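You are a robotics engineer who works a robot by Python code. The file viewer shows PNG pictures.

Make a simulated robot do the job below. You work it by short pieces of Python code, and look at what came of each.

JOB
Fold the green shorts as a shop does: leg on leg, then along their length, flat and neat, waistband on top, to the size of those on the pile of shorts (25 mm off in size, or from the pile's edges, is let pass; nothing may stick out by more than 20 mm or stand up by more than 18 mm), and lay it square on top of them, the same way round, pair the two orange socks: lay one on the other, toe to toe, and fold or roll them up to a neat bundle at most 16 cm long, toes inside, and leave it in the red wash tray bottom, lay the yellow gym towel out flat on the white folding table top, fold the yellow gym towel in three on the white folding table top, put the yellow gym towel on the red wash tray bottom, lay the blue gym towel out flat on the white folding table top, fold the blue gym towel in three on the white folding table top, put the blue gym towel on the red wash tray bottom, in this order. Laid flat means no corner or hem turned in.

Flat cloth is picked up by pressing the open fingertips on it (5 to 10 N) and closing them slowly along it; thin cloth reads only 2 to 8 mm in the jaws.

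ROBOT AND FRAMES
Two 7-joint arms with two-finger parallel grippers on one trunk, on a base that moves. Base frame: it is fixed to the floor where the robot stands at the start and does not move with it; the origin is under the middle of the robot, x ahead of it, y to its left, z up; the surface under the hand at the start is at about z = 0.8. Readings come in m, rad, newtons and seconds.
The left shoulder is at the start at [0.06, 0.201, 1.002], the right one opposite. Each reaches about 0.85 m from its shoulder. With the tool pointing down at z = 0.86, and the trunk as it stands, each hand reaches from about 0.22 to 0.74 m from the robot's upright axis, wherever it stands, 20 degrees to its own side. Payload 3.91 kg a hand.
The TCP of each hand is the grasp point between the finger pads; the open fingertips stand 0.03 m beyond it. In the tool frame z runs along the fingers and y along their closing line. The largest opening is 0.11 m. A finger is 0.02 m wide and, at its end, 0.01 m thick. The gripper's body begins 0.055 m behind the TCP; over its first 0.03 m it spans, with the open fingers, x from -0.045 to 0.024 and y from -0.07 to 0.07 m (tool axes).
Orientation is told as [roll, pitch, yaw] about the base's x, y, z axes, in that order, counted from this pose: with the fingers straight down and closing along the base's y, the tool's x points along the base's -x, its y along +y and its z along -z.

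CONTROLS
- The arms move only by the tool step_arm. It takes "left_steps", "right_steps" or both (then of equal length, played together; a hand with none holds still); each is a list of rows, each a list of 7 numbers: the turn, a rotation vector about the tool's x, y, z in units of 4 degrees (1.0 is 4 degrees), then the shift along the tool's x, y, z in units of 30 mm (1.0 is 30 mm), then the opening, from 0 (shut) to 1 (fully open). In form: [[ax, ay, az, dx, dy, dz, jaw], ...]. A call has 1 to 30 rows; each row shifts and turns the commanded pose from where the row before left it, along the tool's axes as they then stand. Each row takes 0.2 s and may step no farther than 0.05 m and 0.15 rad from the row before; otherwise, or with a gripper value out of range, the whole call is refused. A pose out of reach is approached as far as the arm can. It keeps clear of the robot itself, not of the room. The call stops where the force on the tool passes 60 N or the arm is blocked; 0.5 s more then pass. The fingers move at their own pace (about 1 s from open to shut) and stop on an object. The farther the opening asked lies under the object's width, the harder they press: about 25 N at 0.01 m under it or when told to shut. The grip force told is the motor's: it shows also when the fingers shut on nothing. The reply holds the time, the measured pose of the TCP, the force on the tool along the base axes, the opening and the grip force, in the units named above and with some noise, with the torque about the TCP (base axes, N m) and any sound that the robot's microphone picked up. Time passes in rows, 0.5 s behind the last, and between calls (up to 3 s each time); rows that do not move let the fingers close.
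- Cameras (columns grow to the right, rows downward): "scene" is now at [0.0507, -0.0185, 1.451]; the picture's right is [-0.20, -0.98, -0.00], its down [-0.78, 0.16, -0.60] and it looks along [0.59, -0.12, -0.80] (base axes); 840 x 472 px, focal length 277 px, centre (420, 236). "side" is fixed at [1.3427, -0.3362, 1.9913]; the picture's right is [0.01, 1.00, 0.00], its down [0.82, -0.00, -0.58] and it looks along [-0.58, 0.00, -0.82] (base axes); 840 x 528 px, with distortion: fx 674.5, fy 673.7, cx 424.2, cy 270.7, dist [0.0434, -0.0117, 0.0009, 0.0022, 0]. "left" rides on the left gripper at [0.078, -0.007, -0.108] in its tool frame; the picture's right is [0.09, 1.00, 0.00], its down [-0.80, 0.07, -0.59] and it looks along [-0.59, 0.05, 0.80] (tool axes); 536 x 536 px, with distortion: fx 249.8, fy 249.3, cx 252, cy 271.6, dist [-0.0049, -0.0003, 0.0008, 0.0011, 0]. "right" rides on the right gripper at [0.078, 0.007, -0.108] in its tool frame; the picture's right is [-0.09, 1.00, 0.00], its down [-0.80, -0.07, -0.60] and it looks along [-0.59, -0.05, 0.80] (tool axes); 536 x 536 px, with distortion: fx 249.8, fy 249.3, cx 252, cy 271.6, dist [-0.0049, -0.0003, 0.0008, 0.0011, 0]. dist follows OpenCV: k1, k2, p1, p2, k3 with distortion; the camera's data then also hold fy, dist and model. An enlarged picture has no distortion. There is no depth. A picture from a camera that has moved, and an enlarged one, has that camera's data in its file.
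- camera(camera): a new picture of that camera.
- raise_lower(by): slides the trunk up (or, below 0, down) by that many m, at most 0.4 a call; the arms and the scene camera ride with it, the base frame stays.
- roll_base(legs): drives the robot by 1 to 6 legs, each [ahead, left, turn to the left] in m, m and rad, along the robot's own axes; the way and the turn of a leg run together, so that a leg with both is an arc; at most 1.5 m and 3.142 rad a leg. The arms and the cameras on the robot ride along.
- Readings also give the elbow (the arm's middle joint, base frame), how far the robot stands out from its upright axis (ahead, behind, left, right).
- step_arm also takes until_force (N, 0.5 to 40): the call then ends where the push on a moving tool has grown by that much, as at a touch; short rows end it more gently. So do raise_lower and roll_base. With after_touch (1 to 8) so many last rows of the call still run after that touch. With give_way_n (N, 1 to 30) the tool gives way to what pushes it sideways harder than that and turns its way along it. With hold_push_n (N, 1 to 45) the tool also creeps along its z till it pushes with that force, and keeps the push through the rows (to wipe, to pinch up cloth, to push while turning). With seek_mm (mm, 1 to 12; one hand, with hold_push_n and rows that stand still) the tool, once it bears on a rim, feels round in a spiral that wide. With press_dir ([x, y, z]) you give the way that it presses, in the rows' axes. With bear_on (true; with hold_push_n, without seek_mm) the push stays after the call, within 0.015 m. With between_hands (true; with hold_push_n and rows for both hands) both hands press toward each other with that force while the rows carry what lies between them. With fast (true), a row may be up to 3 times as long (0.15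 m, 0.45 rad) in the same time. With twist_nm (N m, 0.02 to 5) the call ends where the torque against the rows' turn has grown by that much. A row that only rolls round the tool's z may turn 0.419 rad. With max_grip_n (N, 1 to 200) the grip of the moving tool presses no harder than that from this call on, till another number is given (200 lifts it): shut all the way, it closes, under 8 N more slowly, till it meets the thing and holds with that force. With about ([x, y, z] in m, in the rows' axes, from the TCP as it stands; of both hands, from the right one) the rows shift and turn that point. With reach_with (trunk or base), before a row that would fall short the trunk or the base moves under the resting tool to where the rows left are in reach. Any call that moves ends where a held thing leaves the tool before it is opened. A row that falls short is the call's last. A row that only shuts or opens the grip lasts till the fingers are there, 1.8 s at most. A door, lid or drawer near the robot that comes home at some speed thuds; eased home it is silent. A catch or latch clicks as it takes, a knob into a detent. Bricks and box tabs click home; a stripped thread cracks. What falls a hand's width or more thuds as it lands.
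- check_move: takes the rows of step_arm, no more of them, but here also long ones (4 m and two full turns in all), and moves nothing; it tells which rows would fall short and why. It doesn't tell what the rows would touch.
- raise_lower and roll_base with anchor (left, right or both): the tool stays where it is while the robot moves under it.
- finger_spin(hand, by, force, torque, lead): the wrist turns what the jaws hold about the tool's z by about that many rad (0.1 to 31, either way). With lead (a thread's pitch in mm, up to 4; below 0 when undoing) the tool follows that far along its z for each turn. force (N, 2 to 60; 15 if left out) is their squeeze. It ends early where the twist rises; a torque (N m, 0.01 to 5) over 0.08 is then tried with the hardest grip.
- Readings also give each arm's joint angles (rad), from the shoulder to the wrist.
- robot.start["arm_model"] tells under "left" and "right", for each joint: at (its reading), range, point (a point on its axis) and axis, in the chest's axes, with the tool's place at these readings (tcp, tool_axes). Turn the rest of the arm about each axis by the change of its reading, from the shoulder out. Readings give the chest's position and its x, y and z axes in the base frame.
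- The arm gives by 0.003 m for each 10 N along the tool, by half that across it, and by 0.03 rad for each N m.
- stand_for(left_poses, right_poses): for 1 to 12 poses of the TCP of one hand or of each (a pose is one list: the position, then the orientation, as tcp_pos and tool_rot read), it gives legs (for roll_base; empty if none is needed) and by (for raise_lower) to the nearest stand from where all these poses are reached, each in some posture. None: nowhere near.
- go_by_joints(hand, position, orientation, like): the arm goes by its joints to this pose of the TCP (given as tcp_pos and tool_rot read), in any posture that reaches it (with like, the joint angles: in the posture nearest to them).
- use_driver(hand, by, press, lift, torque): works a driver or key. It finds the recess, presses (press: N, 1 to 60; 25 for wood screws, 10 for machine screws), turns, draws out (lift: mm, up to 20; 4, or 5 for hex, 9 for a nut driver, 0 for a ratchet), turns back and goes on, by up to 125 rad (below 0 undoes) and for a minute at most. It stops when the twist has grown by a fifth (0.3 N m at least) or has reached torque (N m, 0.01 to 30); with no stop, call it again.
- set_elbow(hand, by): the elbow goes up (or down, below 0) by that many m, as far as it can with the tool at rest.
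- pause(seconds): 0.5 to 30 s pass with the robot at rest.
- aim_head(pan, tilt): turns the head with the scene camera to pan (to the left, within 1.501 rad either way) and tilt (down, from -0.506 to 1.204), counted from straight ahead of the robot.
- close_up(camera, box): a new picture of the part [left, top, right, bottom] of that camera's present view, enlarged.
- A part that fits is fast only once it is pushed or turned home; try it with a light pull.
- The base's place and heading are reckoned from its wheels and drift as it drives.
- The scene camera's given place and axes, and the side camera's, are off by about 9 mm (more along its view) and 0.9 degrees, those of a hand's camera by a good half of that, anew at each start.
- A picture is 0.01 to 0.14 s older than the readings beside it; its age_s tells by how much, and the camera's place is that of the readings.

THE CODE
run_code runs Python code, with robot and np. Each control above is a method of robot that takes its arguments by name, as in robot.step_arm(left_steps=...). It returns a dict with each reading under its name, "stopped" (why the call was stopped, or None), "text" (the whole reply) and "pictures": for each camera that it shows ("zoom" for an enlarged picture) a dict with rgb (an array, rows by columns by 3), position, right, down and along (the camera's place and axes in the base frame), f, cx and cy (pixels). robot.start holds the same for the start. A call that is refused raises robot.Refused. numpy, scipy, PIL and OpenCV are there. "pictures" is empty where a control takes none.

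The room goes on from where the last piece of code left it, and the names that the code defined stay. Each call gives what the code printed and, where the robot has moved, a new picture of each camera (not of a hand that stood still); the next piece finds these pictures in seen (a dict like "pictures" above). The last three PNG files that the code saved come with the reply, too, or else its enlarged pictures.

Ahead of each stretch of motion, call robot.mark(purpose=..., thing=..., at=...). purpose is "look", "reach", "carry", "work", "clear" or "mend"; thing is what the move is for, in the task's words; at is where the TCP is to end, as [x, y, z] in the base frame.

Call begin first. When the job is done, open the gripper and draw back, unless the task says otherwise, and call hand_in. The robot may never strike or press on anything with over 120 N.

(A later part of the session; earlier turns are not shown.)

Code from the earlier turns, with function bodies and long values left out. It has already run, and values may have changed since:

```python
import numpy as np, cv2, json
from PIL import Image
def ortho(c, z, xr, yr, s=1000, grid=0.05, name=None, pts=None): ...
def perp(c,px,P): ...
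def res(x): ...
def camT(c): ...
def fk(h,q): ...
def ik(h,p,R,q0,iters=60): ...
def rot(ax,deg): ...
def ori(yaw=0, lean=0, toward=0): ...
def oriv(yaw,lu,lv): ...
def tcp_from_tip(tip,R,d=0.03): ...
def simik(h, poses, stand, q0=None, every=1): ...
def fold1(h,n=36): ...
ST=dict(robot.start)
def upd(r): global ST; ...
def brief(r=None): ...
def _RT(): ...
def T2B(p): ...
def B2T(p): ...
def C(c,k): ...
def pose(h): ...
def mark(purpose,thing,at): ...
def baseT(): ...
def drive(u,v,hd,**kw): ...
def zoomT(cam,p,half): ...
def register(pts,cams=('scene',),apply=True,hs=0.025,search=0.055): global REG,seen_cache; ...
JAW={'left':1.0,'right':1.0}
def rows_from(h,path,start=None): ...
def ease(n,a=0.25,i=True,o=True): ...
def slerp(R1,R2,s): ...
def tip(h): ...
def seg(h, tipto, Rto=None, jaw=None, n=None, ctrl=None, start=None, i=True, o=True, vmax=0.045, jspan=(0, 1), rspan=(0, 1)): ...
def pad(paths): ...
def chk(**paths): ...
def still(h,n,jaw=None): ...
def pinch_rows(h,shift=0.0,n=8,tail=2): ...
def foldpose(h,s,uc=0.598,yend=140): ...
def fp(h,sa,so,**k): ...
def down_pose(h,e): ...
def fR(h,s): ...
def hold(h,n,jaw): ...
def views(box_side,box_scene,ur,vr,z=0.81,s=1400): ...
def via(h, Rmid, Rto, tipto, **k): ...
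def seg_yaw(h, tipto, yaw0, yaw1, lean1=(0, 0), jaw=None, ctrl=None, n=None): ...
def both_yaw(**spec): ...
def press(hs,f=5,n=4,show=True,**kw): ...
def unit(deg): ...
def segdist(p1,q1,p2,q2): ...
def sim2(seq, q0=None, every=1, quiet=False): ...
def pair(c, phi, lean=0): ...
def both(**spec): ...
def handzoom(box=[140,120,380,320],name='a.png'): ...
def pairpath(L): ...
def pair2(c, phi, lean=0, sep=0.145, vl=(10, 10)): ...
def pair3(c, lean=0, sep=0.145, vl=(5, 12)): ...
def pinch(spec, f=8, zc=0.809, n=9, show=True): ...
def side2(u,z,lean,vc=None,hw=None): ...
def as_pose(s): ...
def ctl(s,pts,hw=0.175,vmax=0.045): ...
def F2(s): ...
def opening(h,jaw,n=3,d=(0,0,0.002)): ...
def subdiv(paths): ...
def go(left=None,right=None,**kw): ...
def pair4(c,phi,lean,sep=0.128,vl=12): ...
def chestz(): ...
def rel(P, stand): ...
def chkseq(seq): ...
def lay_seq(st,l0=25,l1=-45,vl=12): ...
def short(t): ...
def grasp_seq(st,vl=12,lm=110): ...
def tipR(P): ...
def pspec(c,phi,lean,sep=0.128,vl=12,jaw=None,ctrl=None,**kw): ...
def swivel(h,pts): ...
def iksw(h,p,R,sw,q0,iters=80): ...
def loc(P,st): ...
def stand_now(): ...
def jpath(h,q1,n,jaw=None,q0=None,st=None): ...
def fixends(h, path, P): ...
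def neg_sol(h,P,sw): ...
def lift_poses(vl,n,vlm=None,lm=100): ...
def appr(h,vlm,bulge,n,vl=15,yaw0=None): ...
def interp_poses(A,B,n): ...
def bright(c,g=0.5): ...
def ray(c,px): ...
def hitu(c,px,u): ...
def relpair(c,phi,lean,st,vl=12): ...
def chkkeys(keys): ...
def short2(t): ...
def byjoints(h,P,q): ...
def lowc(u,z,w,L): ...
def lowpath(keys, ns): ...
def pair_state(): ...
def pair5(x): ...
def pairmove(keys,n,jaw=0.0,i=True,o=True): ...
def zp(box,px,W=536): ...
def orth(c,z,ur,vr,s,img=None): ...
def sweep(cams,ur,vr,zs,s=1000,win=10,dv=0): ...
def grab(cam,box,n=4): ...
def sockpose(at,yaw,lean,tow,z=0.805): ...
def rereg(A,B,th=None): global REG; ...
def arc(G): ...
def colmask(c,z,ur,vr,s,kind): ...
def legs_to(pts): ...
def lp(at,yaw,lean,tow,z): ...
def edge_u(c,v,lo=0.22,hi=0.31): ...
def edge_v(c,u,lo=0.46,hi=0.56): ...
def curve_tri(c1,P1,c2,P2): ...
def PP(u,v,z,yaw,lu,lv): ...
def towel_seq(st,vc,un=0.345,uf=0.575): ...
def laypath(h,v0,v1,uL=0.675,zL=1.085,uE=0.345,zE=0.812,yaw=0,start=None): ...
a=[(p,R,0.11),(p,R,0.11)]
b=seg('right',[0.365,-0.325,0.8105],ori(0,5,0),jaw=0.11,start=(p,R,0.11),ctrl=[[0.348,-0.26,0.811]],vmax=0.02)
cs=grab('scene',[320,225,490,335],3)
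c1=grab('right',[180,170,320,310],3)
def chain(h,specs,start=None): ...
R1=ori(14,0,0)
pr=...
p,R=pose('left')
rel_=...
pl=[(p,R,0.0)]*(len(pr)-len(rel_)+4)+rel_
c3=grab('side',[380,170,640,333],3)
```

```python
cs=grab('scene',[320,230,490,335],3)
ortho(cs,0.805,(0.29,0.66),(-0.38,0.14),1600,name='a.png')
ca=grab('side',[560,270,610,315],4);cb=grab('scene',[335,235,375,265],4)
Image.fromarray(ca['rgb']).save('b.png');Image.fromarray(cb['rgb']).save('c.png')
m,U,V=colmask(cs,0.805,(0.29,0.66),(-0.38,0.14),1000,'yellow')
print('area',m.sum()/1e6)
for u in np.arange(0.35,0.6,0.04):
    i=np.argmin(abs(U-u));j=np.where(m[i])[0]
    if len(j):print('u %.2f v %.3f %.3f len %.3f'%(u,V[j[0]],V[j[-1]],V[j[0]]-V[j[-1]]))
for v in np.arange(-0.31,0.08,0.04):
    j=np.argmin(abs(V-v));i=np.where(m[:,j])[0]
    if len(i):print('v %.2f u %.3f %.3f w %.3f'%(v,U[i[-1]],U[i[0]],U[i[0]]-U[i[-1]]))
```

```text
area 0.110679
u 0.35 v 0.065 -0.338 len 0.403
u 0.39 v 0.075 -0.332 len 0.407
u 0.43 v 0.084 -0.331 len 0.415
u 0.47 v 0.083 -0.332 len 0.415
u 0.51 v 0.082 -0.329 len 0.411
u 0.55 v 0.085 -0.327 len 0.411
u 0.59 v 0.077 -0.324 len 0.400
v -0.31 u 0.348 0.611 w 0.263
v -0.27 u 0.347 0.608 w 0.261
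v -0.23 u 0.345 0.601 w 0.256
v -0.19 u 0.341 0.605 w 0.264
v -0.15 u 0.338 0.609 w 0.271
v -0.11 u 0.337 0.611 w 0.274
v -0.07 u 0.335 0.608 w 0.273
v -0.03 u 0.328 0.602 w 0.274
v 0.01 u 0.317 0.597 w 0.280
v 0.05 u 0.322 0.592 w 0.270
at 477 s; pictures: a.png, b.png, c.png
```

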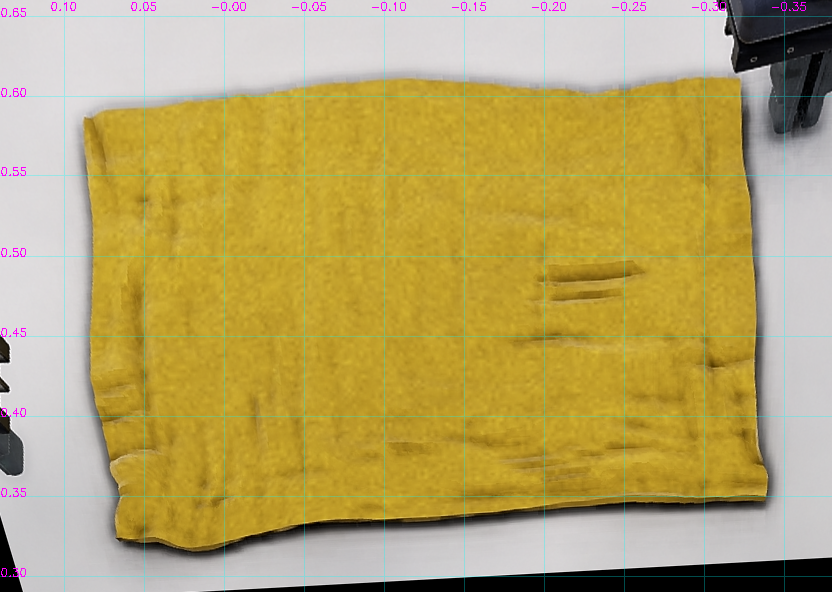

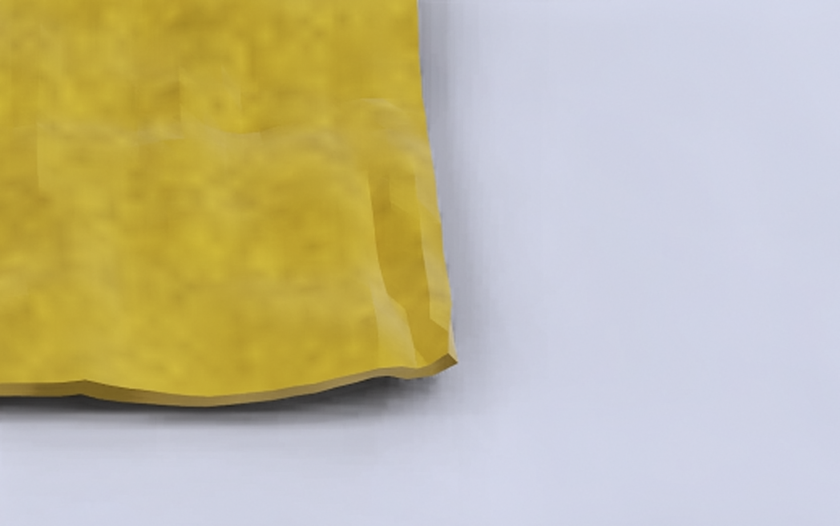

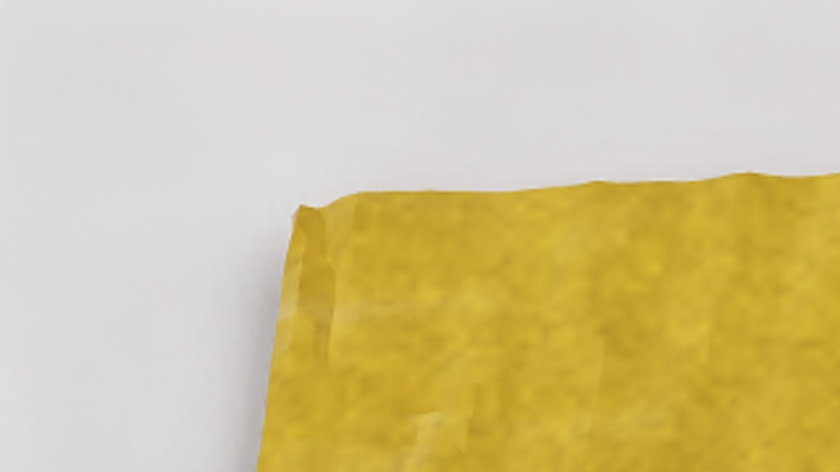

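```python
def foldpath(start,end,apex,yaw,lean0,lean1,tow,n=16):
    # fingertip arc from start to end; lean goes from lean0 to lean1 (toward heading tow)
    start=np.array(start,float);end=np.array(end,float);out=[]
    for s in ease(n,a=0.2):
        th=np.pi*s;k=0.5*(1-np.cos(th))*0.6+0.4*s
        p=start+(end-start)*k;p[2]=start[2]+(end[2]-start[2])*s+apex*np.sin(th)**0.9
        Q=ori(yaw,lean0+(lean1-lean0)*np.clip((s-0.15)/0.7,0,1),tow);out.append((tcp_from_tip(p,Q),Q,0.0))
    return out
yw=3.4;ev=np.array([-np.sin(np.radians(yw)),np.cos(np.radians(yw)),0])
gN=np.array([0.370,-0.335,0.809]);gF=np.array([0.589,-0.324,0.809])
Rg=ori(yw,3,90+yw)
aL=seg('left',gN+ev*0.014,Rg,jaw=0.036/0.11,ctrl=[[0.37,-0.1,0.91],gN+ev*0.014+[0,0,0.07]])
aR=seg('right',gF+ev*0.014,Rg,jaw=0.036/0.11,ctrl=[[0.585,-0.355,0.86],gF+ev*0.014+[0,0,0.05]],n=len(aL))
fL=foldpath(gN+ev*0.03,gN+ev*0.229+[0,0,0.011],0.075,yw,-3,30,-90+yw);fR=foldpath(gF+ev*0.03,gF+ev*0.229+[0,0,0.011],0.075,yw,-3,30,-90+yw)
chk(left=aL,right=aR)
chk(left=aL[::2]+fL,right=aR[::2]+fR)
```

```text
20 rows: every row is in reach
26 rows: every row is in reach
at 477 s; pictures: scene, side
```

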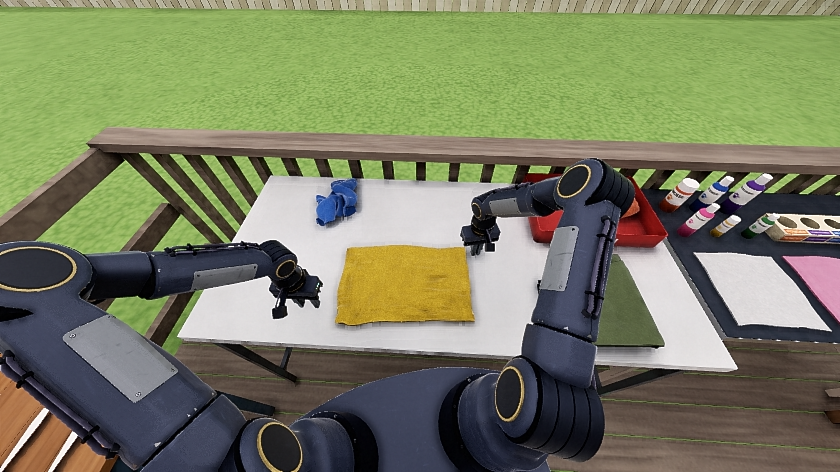

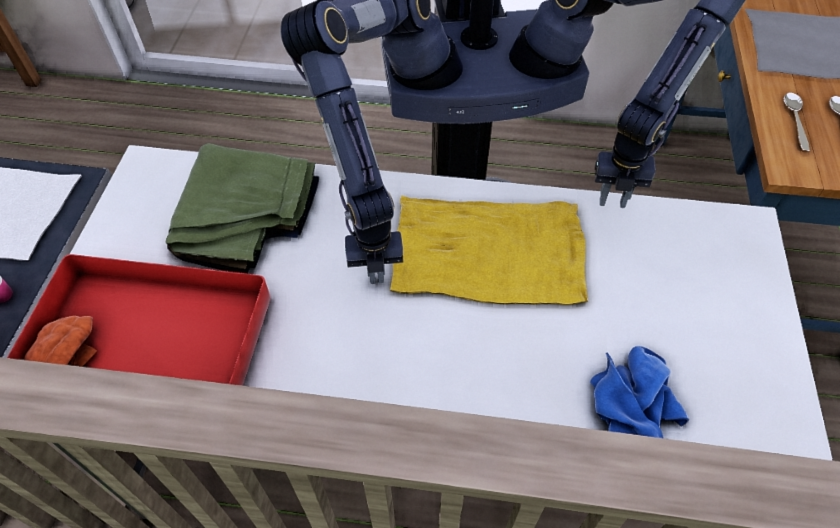

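```python
mark('reach','right corners of the yellow gym towel',gN+[0,0.014,0.03])
aL=seg('left',gN+ev*0.014+[0,0,0.012],Rg,jaw=0.036/0.11,ctrl=[[0.37,-0.1,0.91],gN+ev*0.014+[0,0,0.07]])
aR=seg('right',gF+ev*0.014+[0,0,0.012],Rg,jaw=0.036/0.11,ctrl=[[0.585,-0.355,0.86],gF+ev*0.014+[0,0,0.05]],n=9)
p,R=pose('right');aR=[(p,R,JAW['right'])]*(len(aL)-9)+aR
r=go(left=aL,right=aR)
def handview(h,name,z=0.805,s=4000,hw=0.06,box=[120,120,400,400]):
    c=grab(h,box,2);t=tip(h);p,R=pose(h);w=ST[h+'_gripper_width']
    pts=[t+R[:,1]*a*(w/2+b)+R[:,0]*d for a in(-1,1) for b in(0,0.01) for d in(-0.01,0.01)]
    c['rgb']=bright(c,0.7)
    ortho(c,z,(t[0]-hw,t[0]+hw),(t[1]-hw,t[1]+hw),s,grid=0.02,name=name,pts=pts);return c
handview('left','a.png');handview('right','b.png');
```

```text
left tipT [ 0.3703 -0.3205  0.819 ] z [-0.01  0.05 -1.  ] w 0.0356 F [0.7, 0.0, 0.4] q [-0.59  1.52  0.59  1.3  -1.1   1.06  1.42]
right tipT [ 0.5885 -0.3104  0.8209] z [-0.01  0.05 -1.  ] w 0.0346 F [-0.3, 0.1, 0.9] q [ 0.35  1.02  0.22  1.41 -0.71  0.78  0.49]
base [-0.0393, -0.1901, 0.088] chest z 1.141 t 481.4
  left miss mm [ 1.2  0.5 -2. ] deg 0.1
  right miss mm [ 0.4 -0.4 -0.1] deg 0.4
at 481 s; pictures: scene, right, left, side, a.png, b.png
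```

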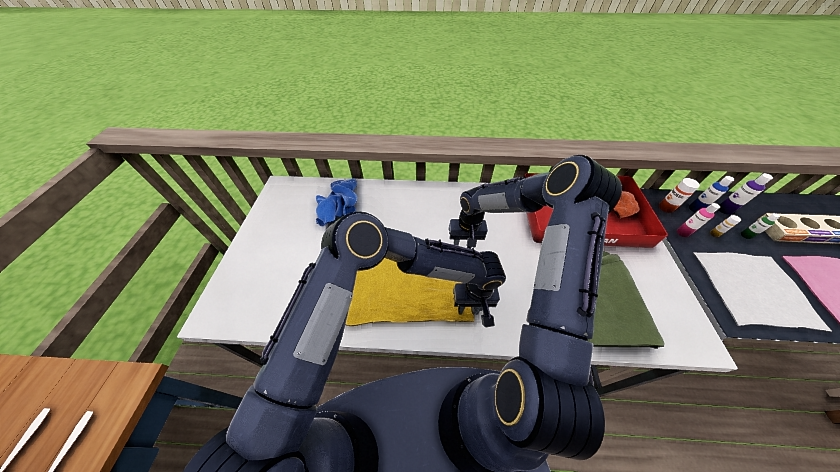

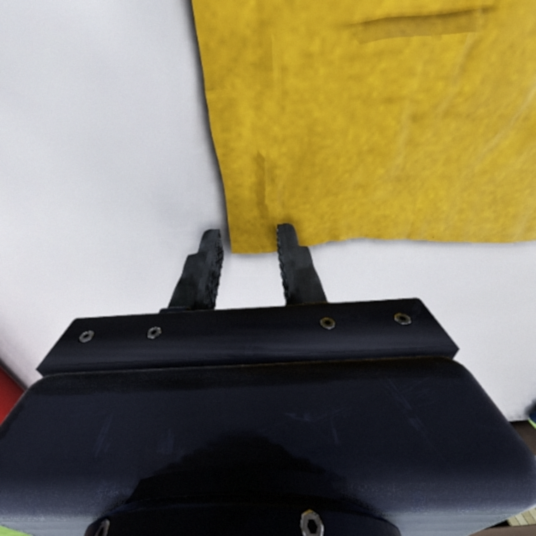

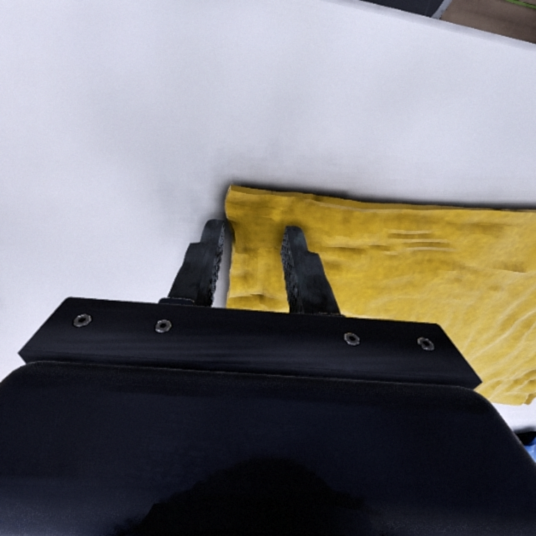

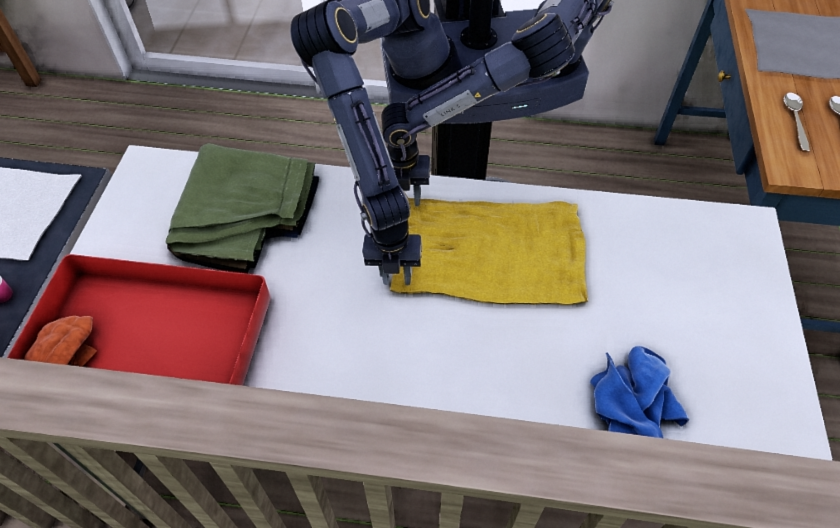

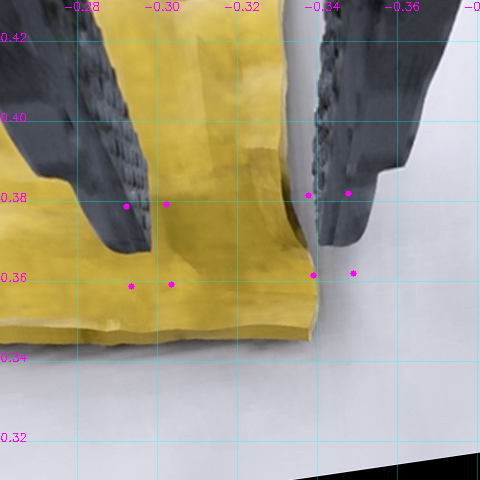

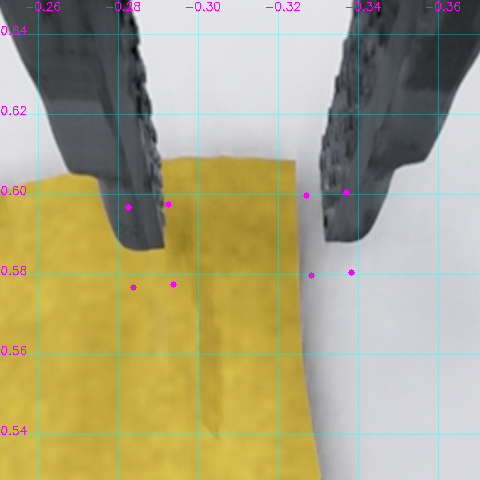

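```python
mark('reach','right corners of the yellow gym towel',[0.37,-0.31,0.834])
r=pinch({'left':dict(at=(0.370,-0.3235),R=Rg,w=0.036,shift=0.014,ctrl=[],z=0.808),'right':dict(at=(0.589,-0.311),R=Rg,w=0.036,shift=0.014,ctrl=[],z=0.808)},f=7,n=9)
c1=grab('right',[180,170,320,310],2);c2=grab('left',[180,170,320,310],2)
Image.fromarray(bright(c1,0.6)).save('a.png');Image.fromarray(bright(c2,0.6)).save('b.png')
```

```text
pressed [('left', array([ 0.3694, -0.3233,  0.8023]), [0.1, 0.2, 7.2]), ('right', array([ 0.5889, -0.3107,  0.802 ]), [-1.4, -0.5, 6.5])]
left tipT [ 0.3691 -0.3101  0.8031] z [-0.01  0.06 -1.  ] w 0.0047 F [0.3, -1.7, 6.1] q [-0.57  1.54  0.56  1.32 -1.11  1.03  1.42]
right tipT [ 0.5885 -0.2971  0.8028] z [ 0.    0.06 -1.  ] w 0.0079 F [-0.2, -2.0, 6.7] q [ 0.32  1.07  0.2   1.39 -0.72  0.74  0.52]
base [-0.0393, -0.1901, 0.088] chest z 1.141 t 486.6
grip [25.1, 8.9]
at 487 s; pictures: scene, right, left, side, a.png, b.png
```

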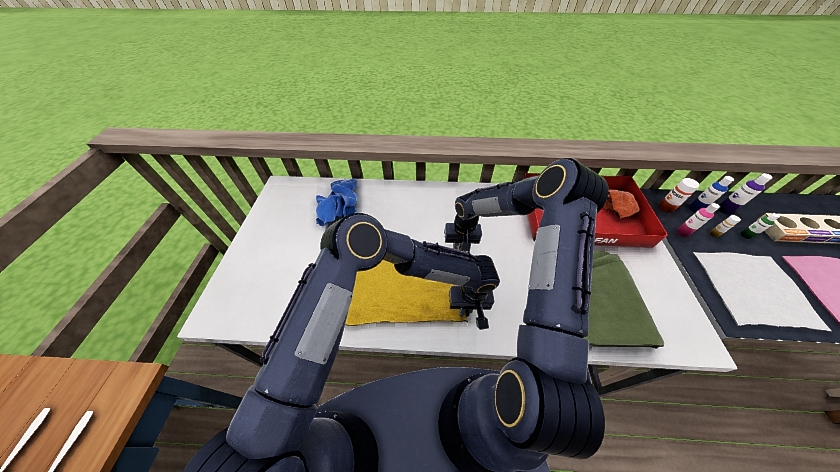

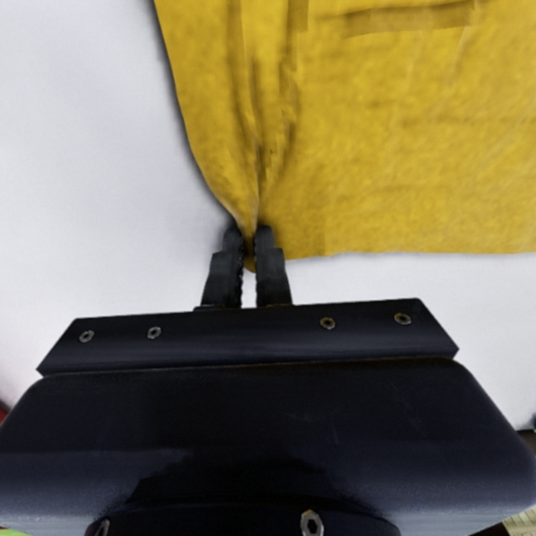

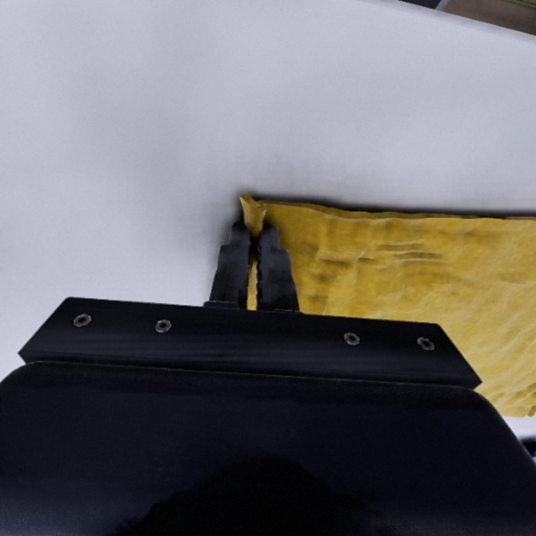

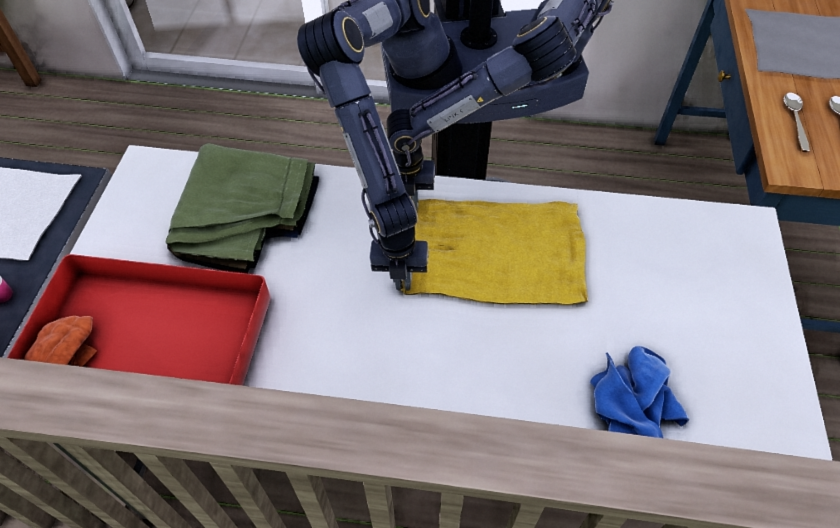

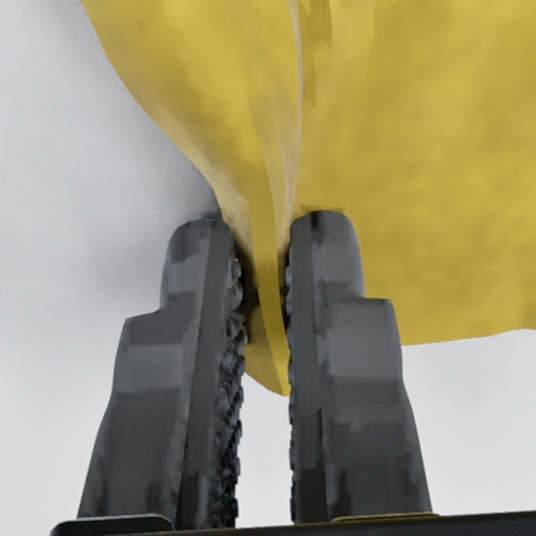

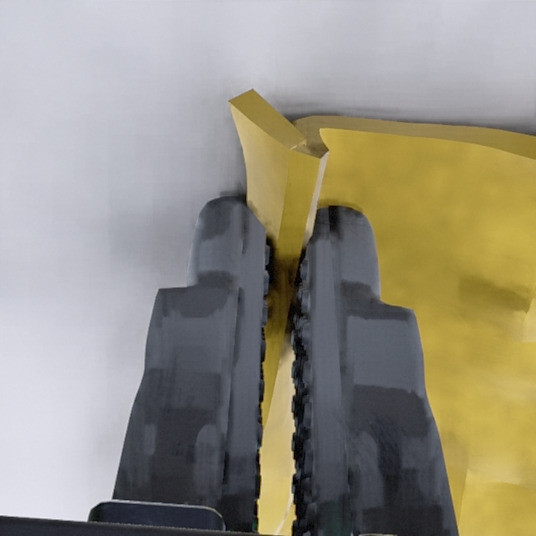

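```python
tL,tR=tip('left'),tip('right')
eL=tL+ev*0.204;eR=tR+ev*0.204;eL[2]=eR[2]=0.818
mark('work','fold the yellow gym towel in three: right third',eL+[0,0.015,0.026])
fL=foldpath(tL,eL,0.078,yw,-3,30,-90+yw,n=17);fR=foldpath(tR,eR,0.078,yw,-3,30,-90+yw,n=17)
hl=[(*pose('left'),0.0)]*2;hr=[(*pose('right'),0.0)]*2
r=go(left=hl+fL,right=hr+fR)
c3=grab('side',[400,170,640,320],3)
Image.fromarray(c3['rgb']).save('c.png')
c1=grab('right',[130,100,390,360],2);c2=grab('left',[130,100,390,360],2)
Image.fromarray(bright(c1,0.6)).save('a.png');Image.fromarray(bright(c2,0.6)).save('b.png')
```

```text
code164:7: RuntimeWarning: invalid value encountered in scalar power
  p=start+(end-start)*k;p[2]=start[2]+(end[2]-start[2])*s+apex*np.sin(th)**0.9
Traceback (most recent call last):
  File "code167", line 6, in <module>
    r=go(left=hl+fL,right=hr+fR)
  File "code71", line 16, in go
    return _go(**subdiv(pad({h:p for h,p in(('left',left),('right',right)) if p})),**kw)
                 ~~~~~~^^^^^^^^^^^^^^^^^^^^^^^^^^^^^^^^^^^^^^^^^^^^^^^^^^^^^^^^^^^
  File "code71", line 8, in subdiv
    k=max(k,int(np.ceil(np.linalg.norm(q-p)/0.049)),int(np.ceil(Rot.from_matrix(R.T@Q).magnitude()/0.148)))
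            ~~~^^^^^^^^^^^^^^^^^^^^^^^^^^^^^^^^^^^^
ValueError: cannot convert float NaN to integer
at 487 s; pictures: none, as the robot has not moved
```

```python
def foldpath(start,end,apex,yaw,lean0,lean1,tow,n=16):
    start=np.array(start,float);end=np.array(end,float);out=[]
    for s in np.clip(ease(n,a=0.2),0,1):
        th=np.pi*s;k=0.5*(1-np.cos(th))*0.6+0.4*s
        p=start+(end-start)*k;p[2]=start[2]+(end[2]-start[2])*s+apex*abs(np.sin(th))**0.9
        Q=ori(yaw,lean0+(lean1-lean0)*np.clip((s-0.15)/0.7,0,1),tow);out.append((tcp_from_tip(p,Q),Q,0.0))
    return out
fL=foldpath(tL,eL,0.078,yw,-3,30,-90+yw,n=17);fR=foldpath(tR,eR,0.078,yw,-3,30,-90+yw,n=17)
r=go(left=hl+fL,right=hr+fR)
c3=grab('side',[400,170,640,320],3)
Image.fromarray(c3['rgb']).save('c.png')
c1=grab('right',[130,100,390,360],2);c2=grab('left',[130,100,390,360],2)
Image.fromarray(bright(c1,0.6)).save('a.png');Image.fromarray(bright(c2,0.6)).save('b.png')
```

```text
left tipT [ 0.3558 -0.1048  0.8156] z [ 0.03 -0.5  -0.87] w 0.0047 F [0.4, -0.3, 0.2] q [ 0.39  1.24  0.64  1.93 -1.22  0.48  0.91]
right tipT [ 0.5761 -0.092   0.8153] z [ 0.03 -0.5  -0.87] w 0.0058 F [0.0, 0.1, 0.1] q [-0.35  1.63  0.01  0.57 -0.76  1.48  0.87]
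base [-0.0393, -0.1901, 0.088] chest z 1.1409 t 491.6
  left miss mm [-1.4  1.5 -2.4] deg 0.3
  right miss mm [-0.2  1.4 -2.7] deg 0.2
at 492 s; pictures: scene, right, left, side, c.png, a.png, b.png
```

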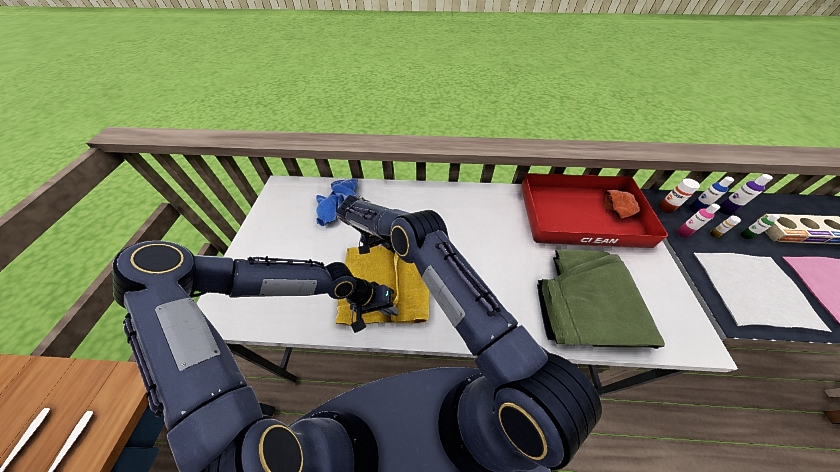

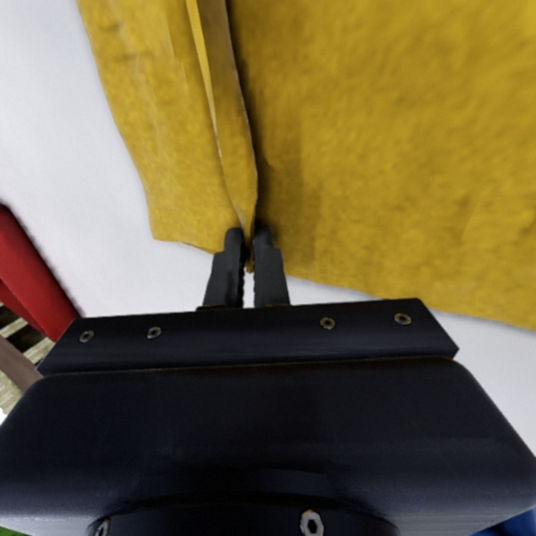

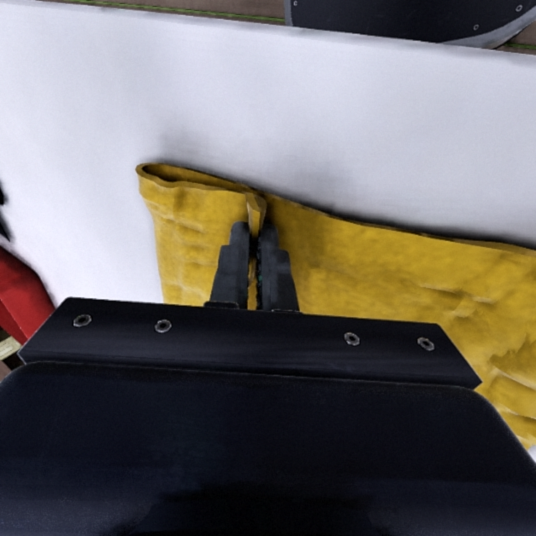

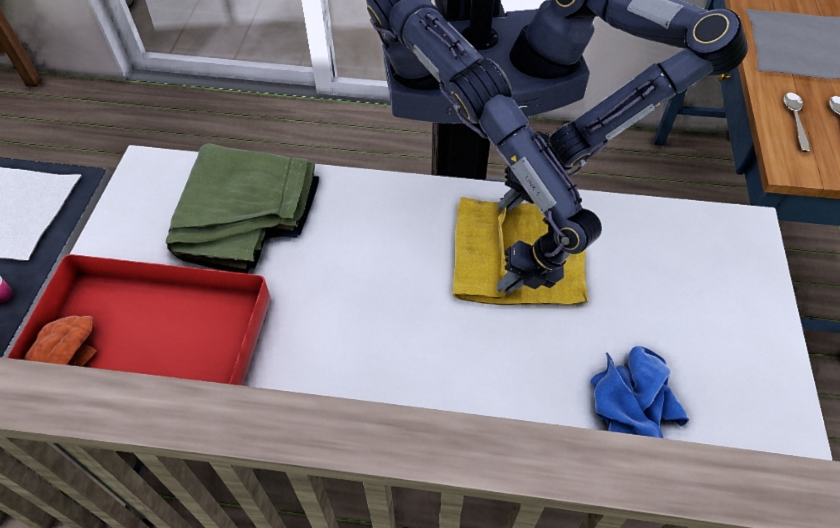

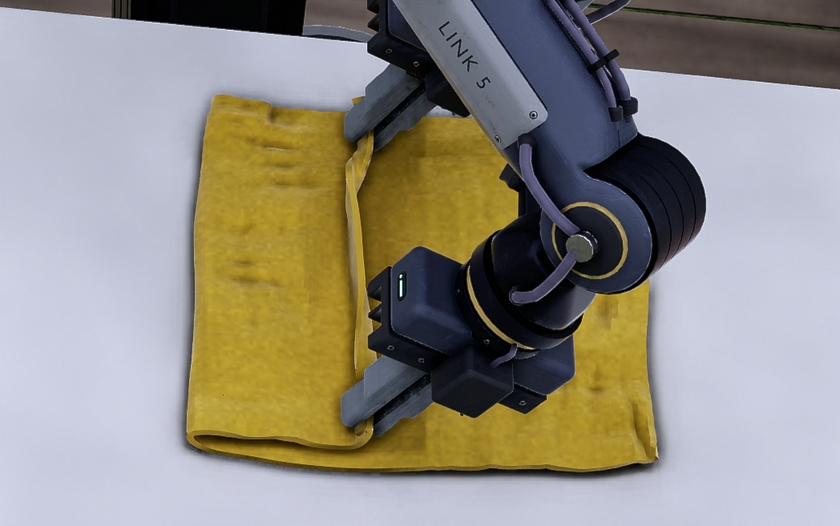

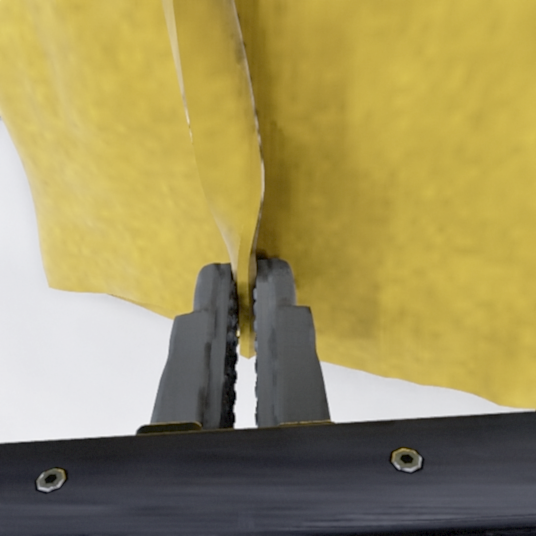

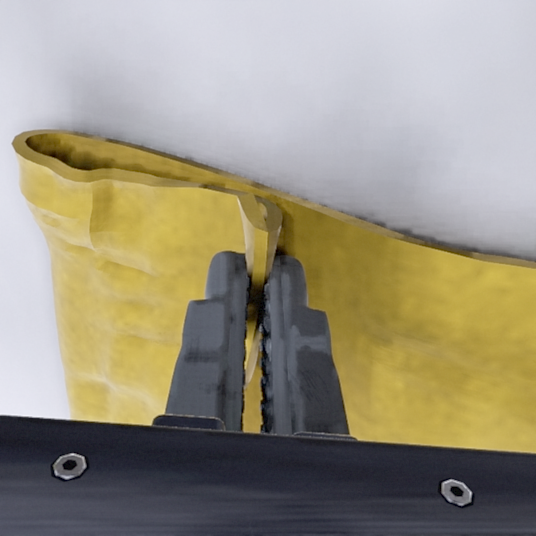

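```python
cs=grab('scene',[320,230,490,335],3)
ortho(cs,0.809,(0.29,0.66),(-0.30,0.14),1800,name='a.png');ortho(c3,0.809,(0.29,0.66),(-0.30,0.14),1800,name='b.png');
```

```text
at 492 s; pictures: a.png, b.png
```

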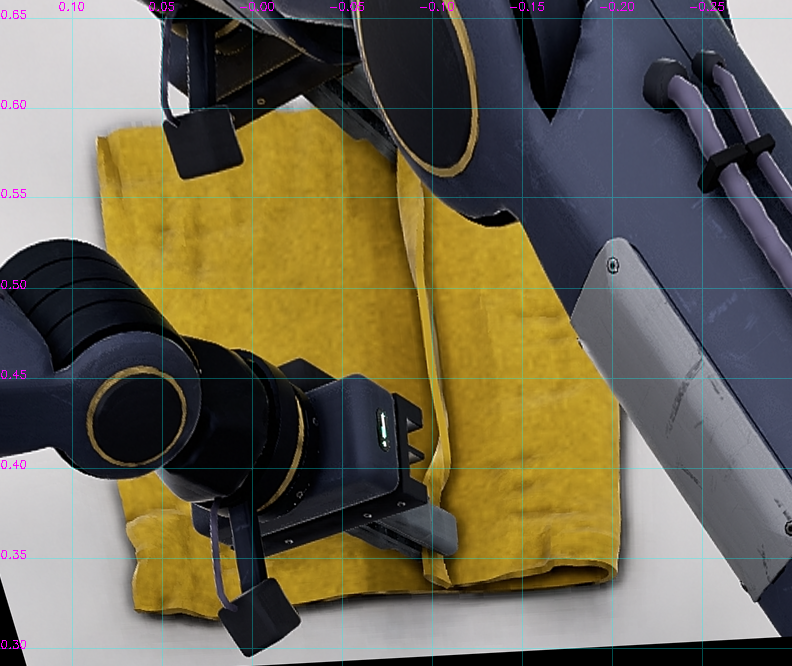

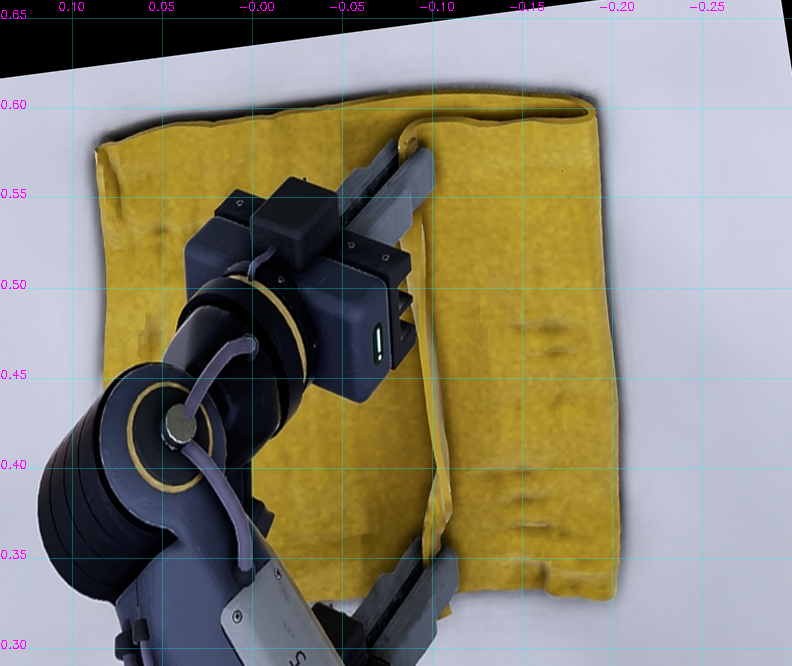

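```python
def release(h,d=0.055,du=0.0,zend=0.8135,ev=ev,yaw=yw,tow=-90+yw,lean_end=0):
    p,R=pose(h);t=tip(h)+[du,0,0.001]
    a=seg(h,t,R,jaw=0.0,n=1)+[(tcp_from_tip(t,R),R,0.11),(tcp_from_tip(t,R),R,0.12)]
    e=t+ev*d;e[2]=zend
    return a+seg(h,e,ori(yaw,lean_end,tow),jaw=0.14,start=a[-1],n=7,o=False,rspan=(0,0.8))
rL=release('left');rR=release('right',du=0.007)
gN2=np.array([0.345,0.067,0.809]);gF2=np.array([0.566,0.085,0.809])
Rg2=ori(yw,3,-90+yw)
for nm,(a,b) in dict(same=(gN2,gF2),swap=(gF2,gN2)).items():
    tl=a-ev*0.014+[0,0,0.012];tr=b-ev*0.014+[0,0,0.012]
    if nm=='same':
        aL=seg('left',tl,Rg2,jaw=0.33,start=rL[-1],ctrl=[[0.35,0.0,0.86],tl+[0,0,0.04]],i=False,n=9);aR=seg('right',tr,Rg2,jaw=0.33,start=rR[-1],ctrl=[[0.57,0.0,0.86],tr+[0,0,0.04]],i=False,n=9)
    else:
        aL=seg('left',tl,Rg2,jaw=0.33,start=rL[-1],ctrl=[[0.35,0.2,0.88],[0.56,0.2,0.88],tl+[0,0,0.04]],i=False,n=16);aR=seg('right',tr,Rg2,jaw=0.33,start=rR[-1],ctrl=[[0.56,-0.15,0.88],[0.35,-0.2,0.88],tr+[0,0,0.04]],i=False,n=16)
    print(nm);chk(left=rL+aL,right=rR+aR)
    fL=foldpath(a-ev*0.027,a-ev*0.245+[0,0,0.012],0.085,yw,-3,30,90+yw,n=12);fR=foldpath(b-ev*0.027,b-ev*0.245+[0,0,0.012],0.085,yw,-3,30,90+yw,n=12)
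    chk(left=(rL+aL)[1::2]+fL,right=(rR+aR)[1::2]+fR)
```

```text
same
19 rows: right hand would fall short: row 18 (row 18: joint 4 at its end (1 is at the shoulder); short by 0.01 m and 0.0 rad; the last pose is in reach with the trunk moved by -0.05 m; with reach_with the robot looks for a place from which the rows are in reach)
21 rows: right hand would fall short: row 9 (row 9: joint 4 at its end (1 is at the shoulder); short by 0.007 m and 0.0 rad; another posture of the arm reaches the last pose; with reach_with the robot looks for a place from which the rows are in reach)
swap
26 rows: every row is in reach
25 rows: left hand would fall short: row 23, 24, 25 (row 23: joint 4 at its end (1 is at the shoulder); short by 0.021 m and 0.017 rad; no clear posture reaches the last pose from here; it does with the base 0.0 m ahead and -0.2 to the left and the trunk moved by -0.3; with reach_with the robot looks for a place from which the rows are in reach)
at 492 s; pictures: scene, side
```

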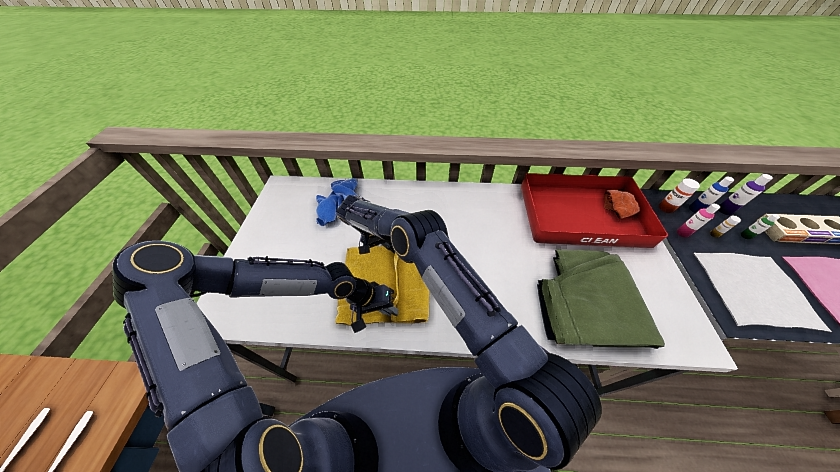

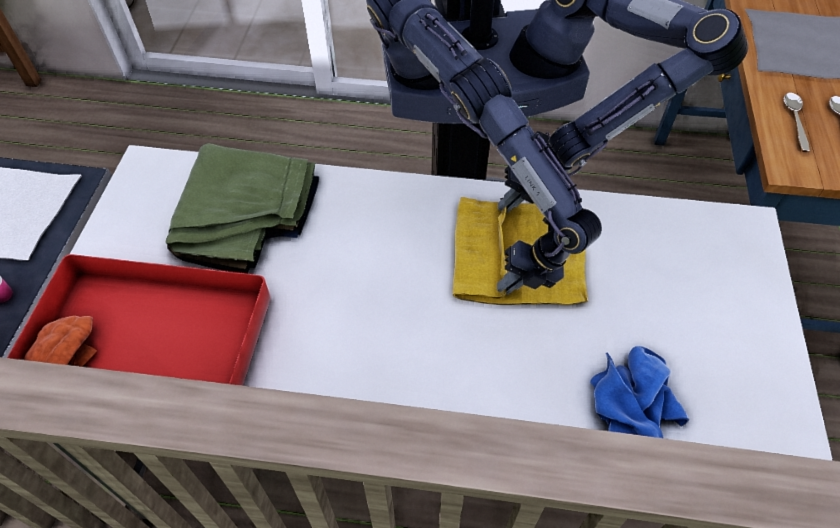

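```python
mark('work','fold the yellow gym towel in three: stroke the hem flat',rL[-1][0])
r=go(left=rL,right=rR)
c3=grab('side',[400,170,640,320],3);cs=grab('scene',[320,230,490,335],3)
ortho(cs,0.809,(0.29,0.66),(-0.30,0.14),1800,name='a.png');ortho(c3,0.809,(0.29,0.66),(-0.30,0.14),1800,name='b.png');
```

```text
left tipT [ 0.3521 -0.0501  0.813 ] z [-0.   -0.01 -1.  ] w 0.0158 F [0.5, -0.6, 0.3] q [ 0.02  1.13  0.43  1.92 -1.34  0.75  1.27]
right tipT [ 0.5796 -0.0371  0.812 ] z [-0.   -0.01 -1.  ] w 0.0151 F [-0.2, -0.1, 0.5] q [-0.18  1.44  0.22  0.86 -0.66  1.05  0.83]
base [-0.0393, -0.1901, 0.088] chest z 1.1418 t 499.7
  left miss mm [-0.4 -0.1 -0.5] deg 0.5
  right miss mm [-0.1  0.2 -1.5] deg 0.5
at 500 s; pictures: scene, right, left, side, a.png, b.png
```

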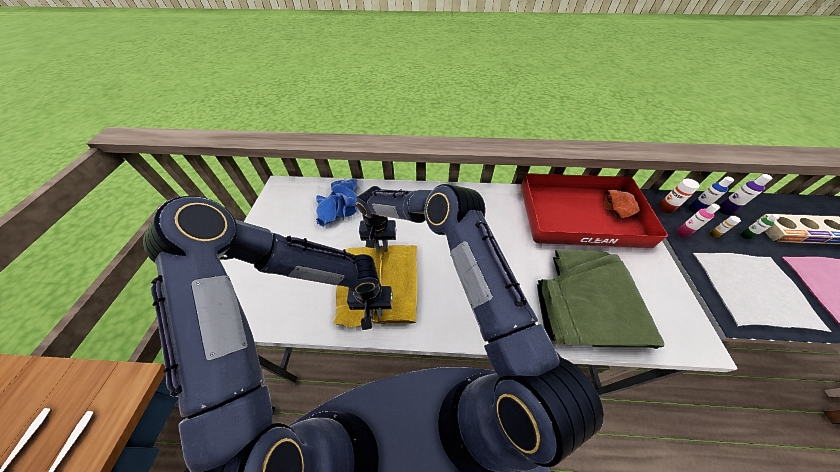

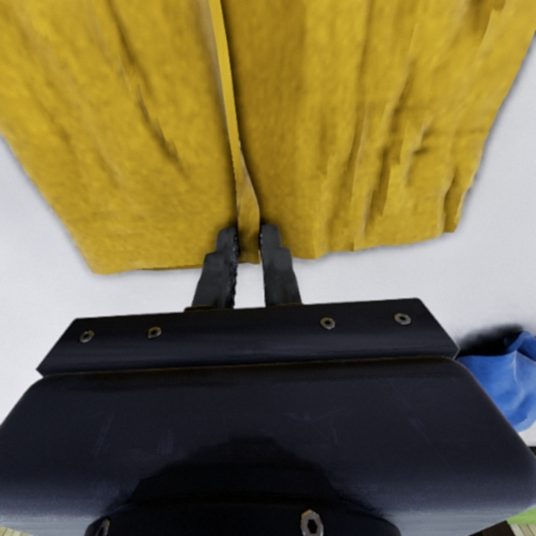

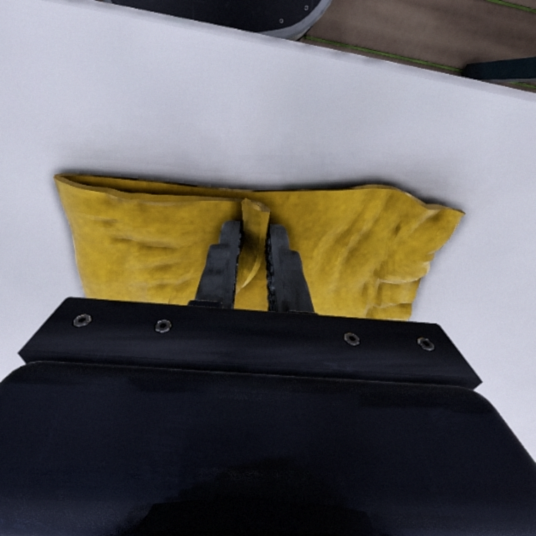

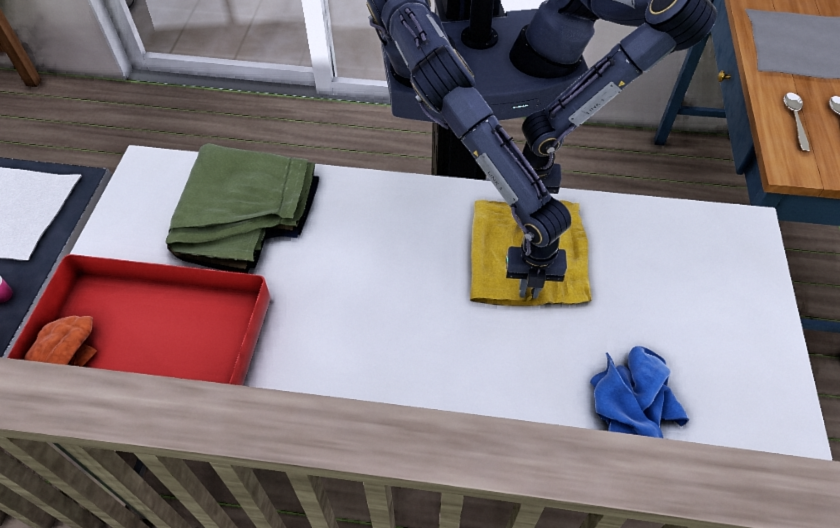

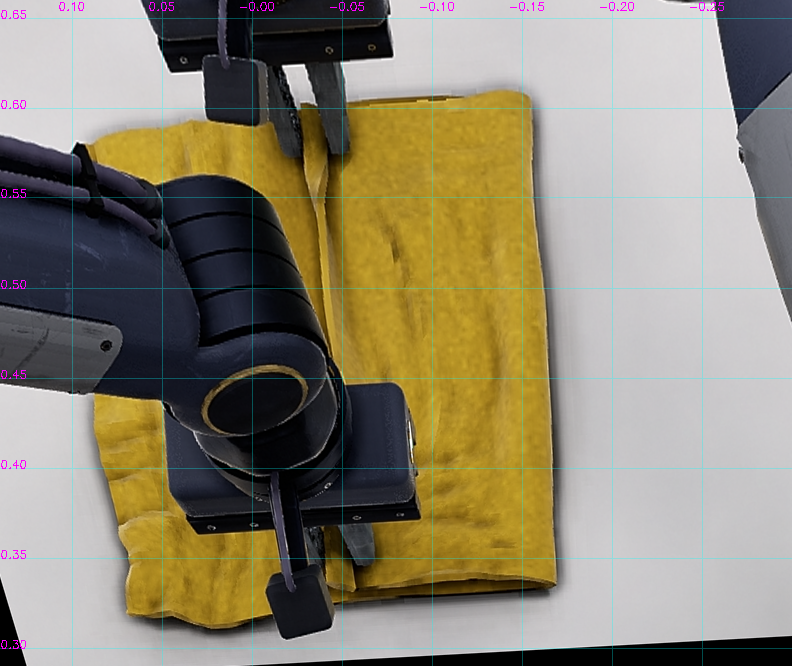

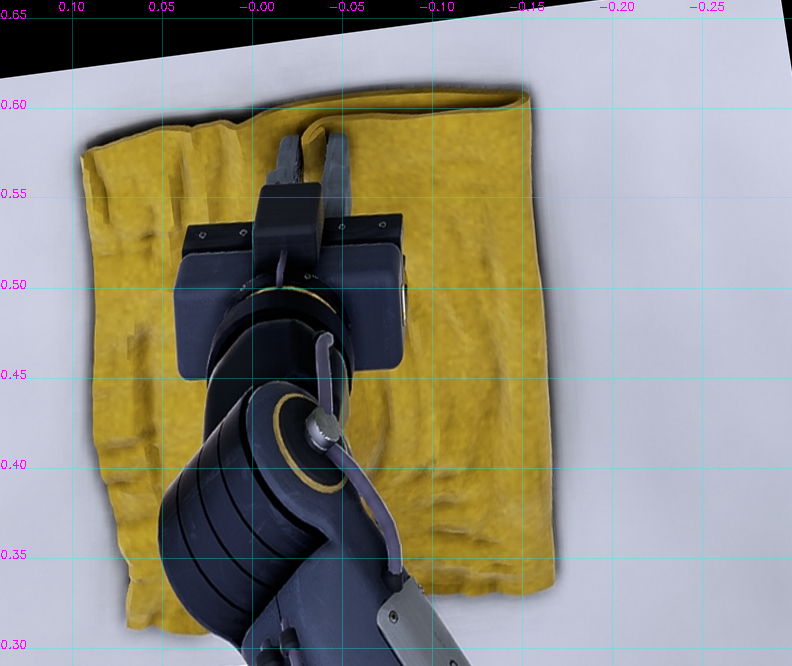

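```python
mark('mend','lay the right third of the yellow gym towel shorter',[0.356,-0.09,0.843])
P={}
for h,vf,ve in(('left',-0.166,-0.107),('right',-0.154,-0.094)):
    p,R=pose(h);t=tip(h);t[2]=0.8115
    a=[(tcp_from_tip(t,R),R,j) for j in(0.07,0,0,0,0)]
    def at(v,z):return t+ev*(v-t[1])/ev[1]+[0,0,z-t[2]]
    b=seg(h,at(vf-0.036,0.895),ori(yw,0,0),jaw=0,start=a[-1],ctrl=[at(t[1]-0.015,0.88),at(vf+0.02,0.935)],n=11)
    c=seg(h,at(ve,0.8185),ori(yw,30,-90+yw),jaw=0,start=b[-1],ctrl=[at(vf+0.025,0.885)],n=9)
    P[h]=a+b+c
chk(**P)
r=go(**P)
c3=grab('side',[400,170,640,320],3);cs=grab('scene',[320,230,490,335],3)
ortho(cs,0.809,(0.29,0.66),(-0.30,0.14),1800,name='a.png');ortho(c3,0.809,(0.29,0.66),(-0.30,0.14),1800,name='b.png');
```

```text
25 rows: every row is in reach
left tipT [ 0.355  -0.107   0.8182] z [ 0.03 -0.49 -0.87] w 0.0047 F [1.0, -0.2, 0.2] q [ 0.37  1.23  0.64  1.93 -1.19  0.48  0.89]
right tipT [ 0.5838 -0.0935  0.8187] z [ 0.03 -0.49 -0.87] w 0.004 F [-0.4, 0.6, 0.4] q [-0.34  1.63  0.03  0.55 -0.78  1.49  0.84]
base [-0.0394, -0.1901, 0.088] chest z 1.1401 t 506.3
  left miss mm [-0.3 -0.1 -0.2] deg 0.4
  right miss mm [0.7 0.3 0.3] deg 0.5
at 506 s; pictures: scene, right, left, side, a.png, b.png
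```

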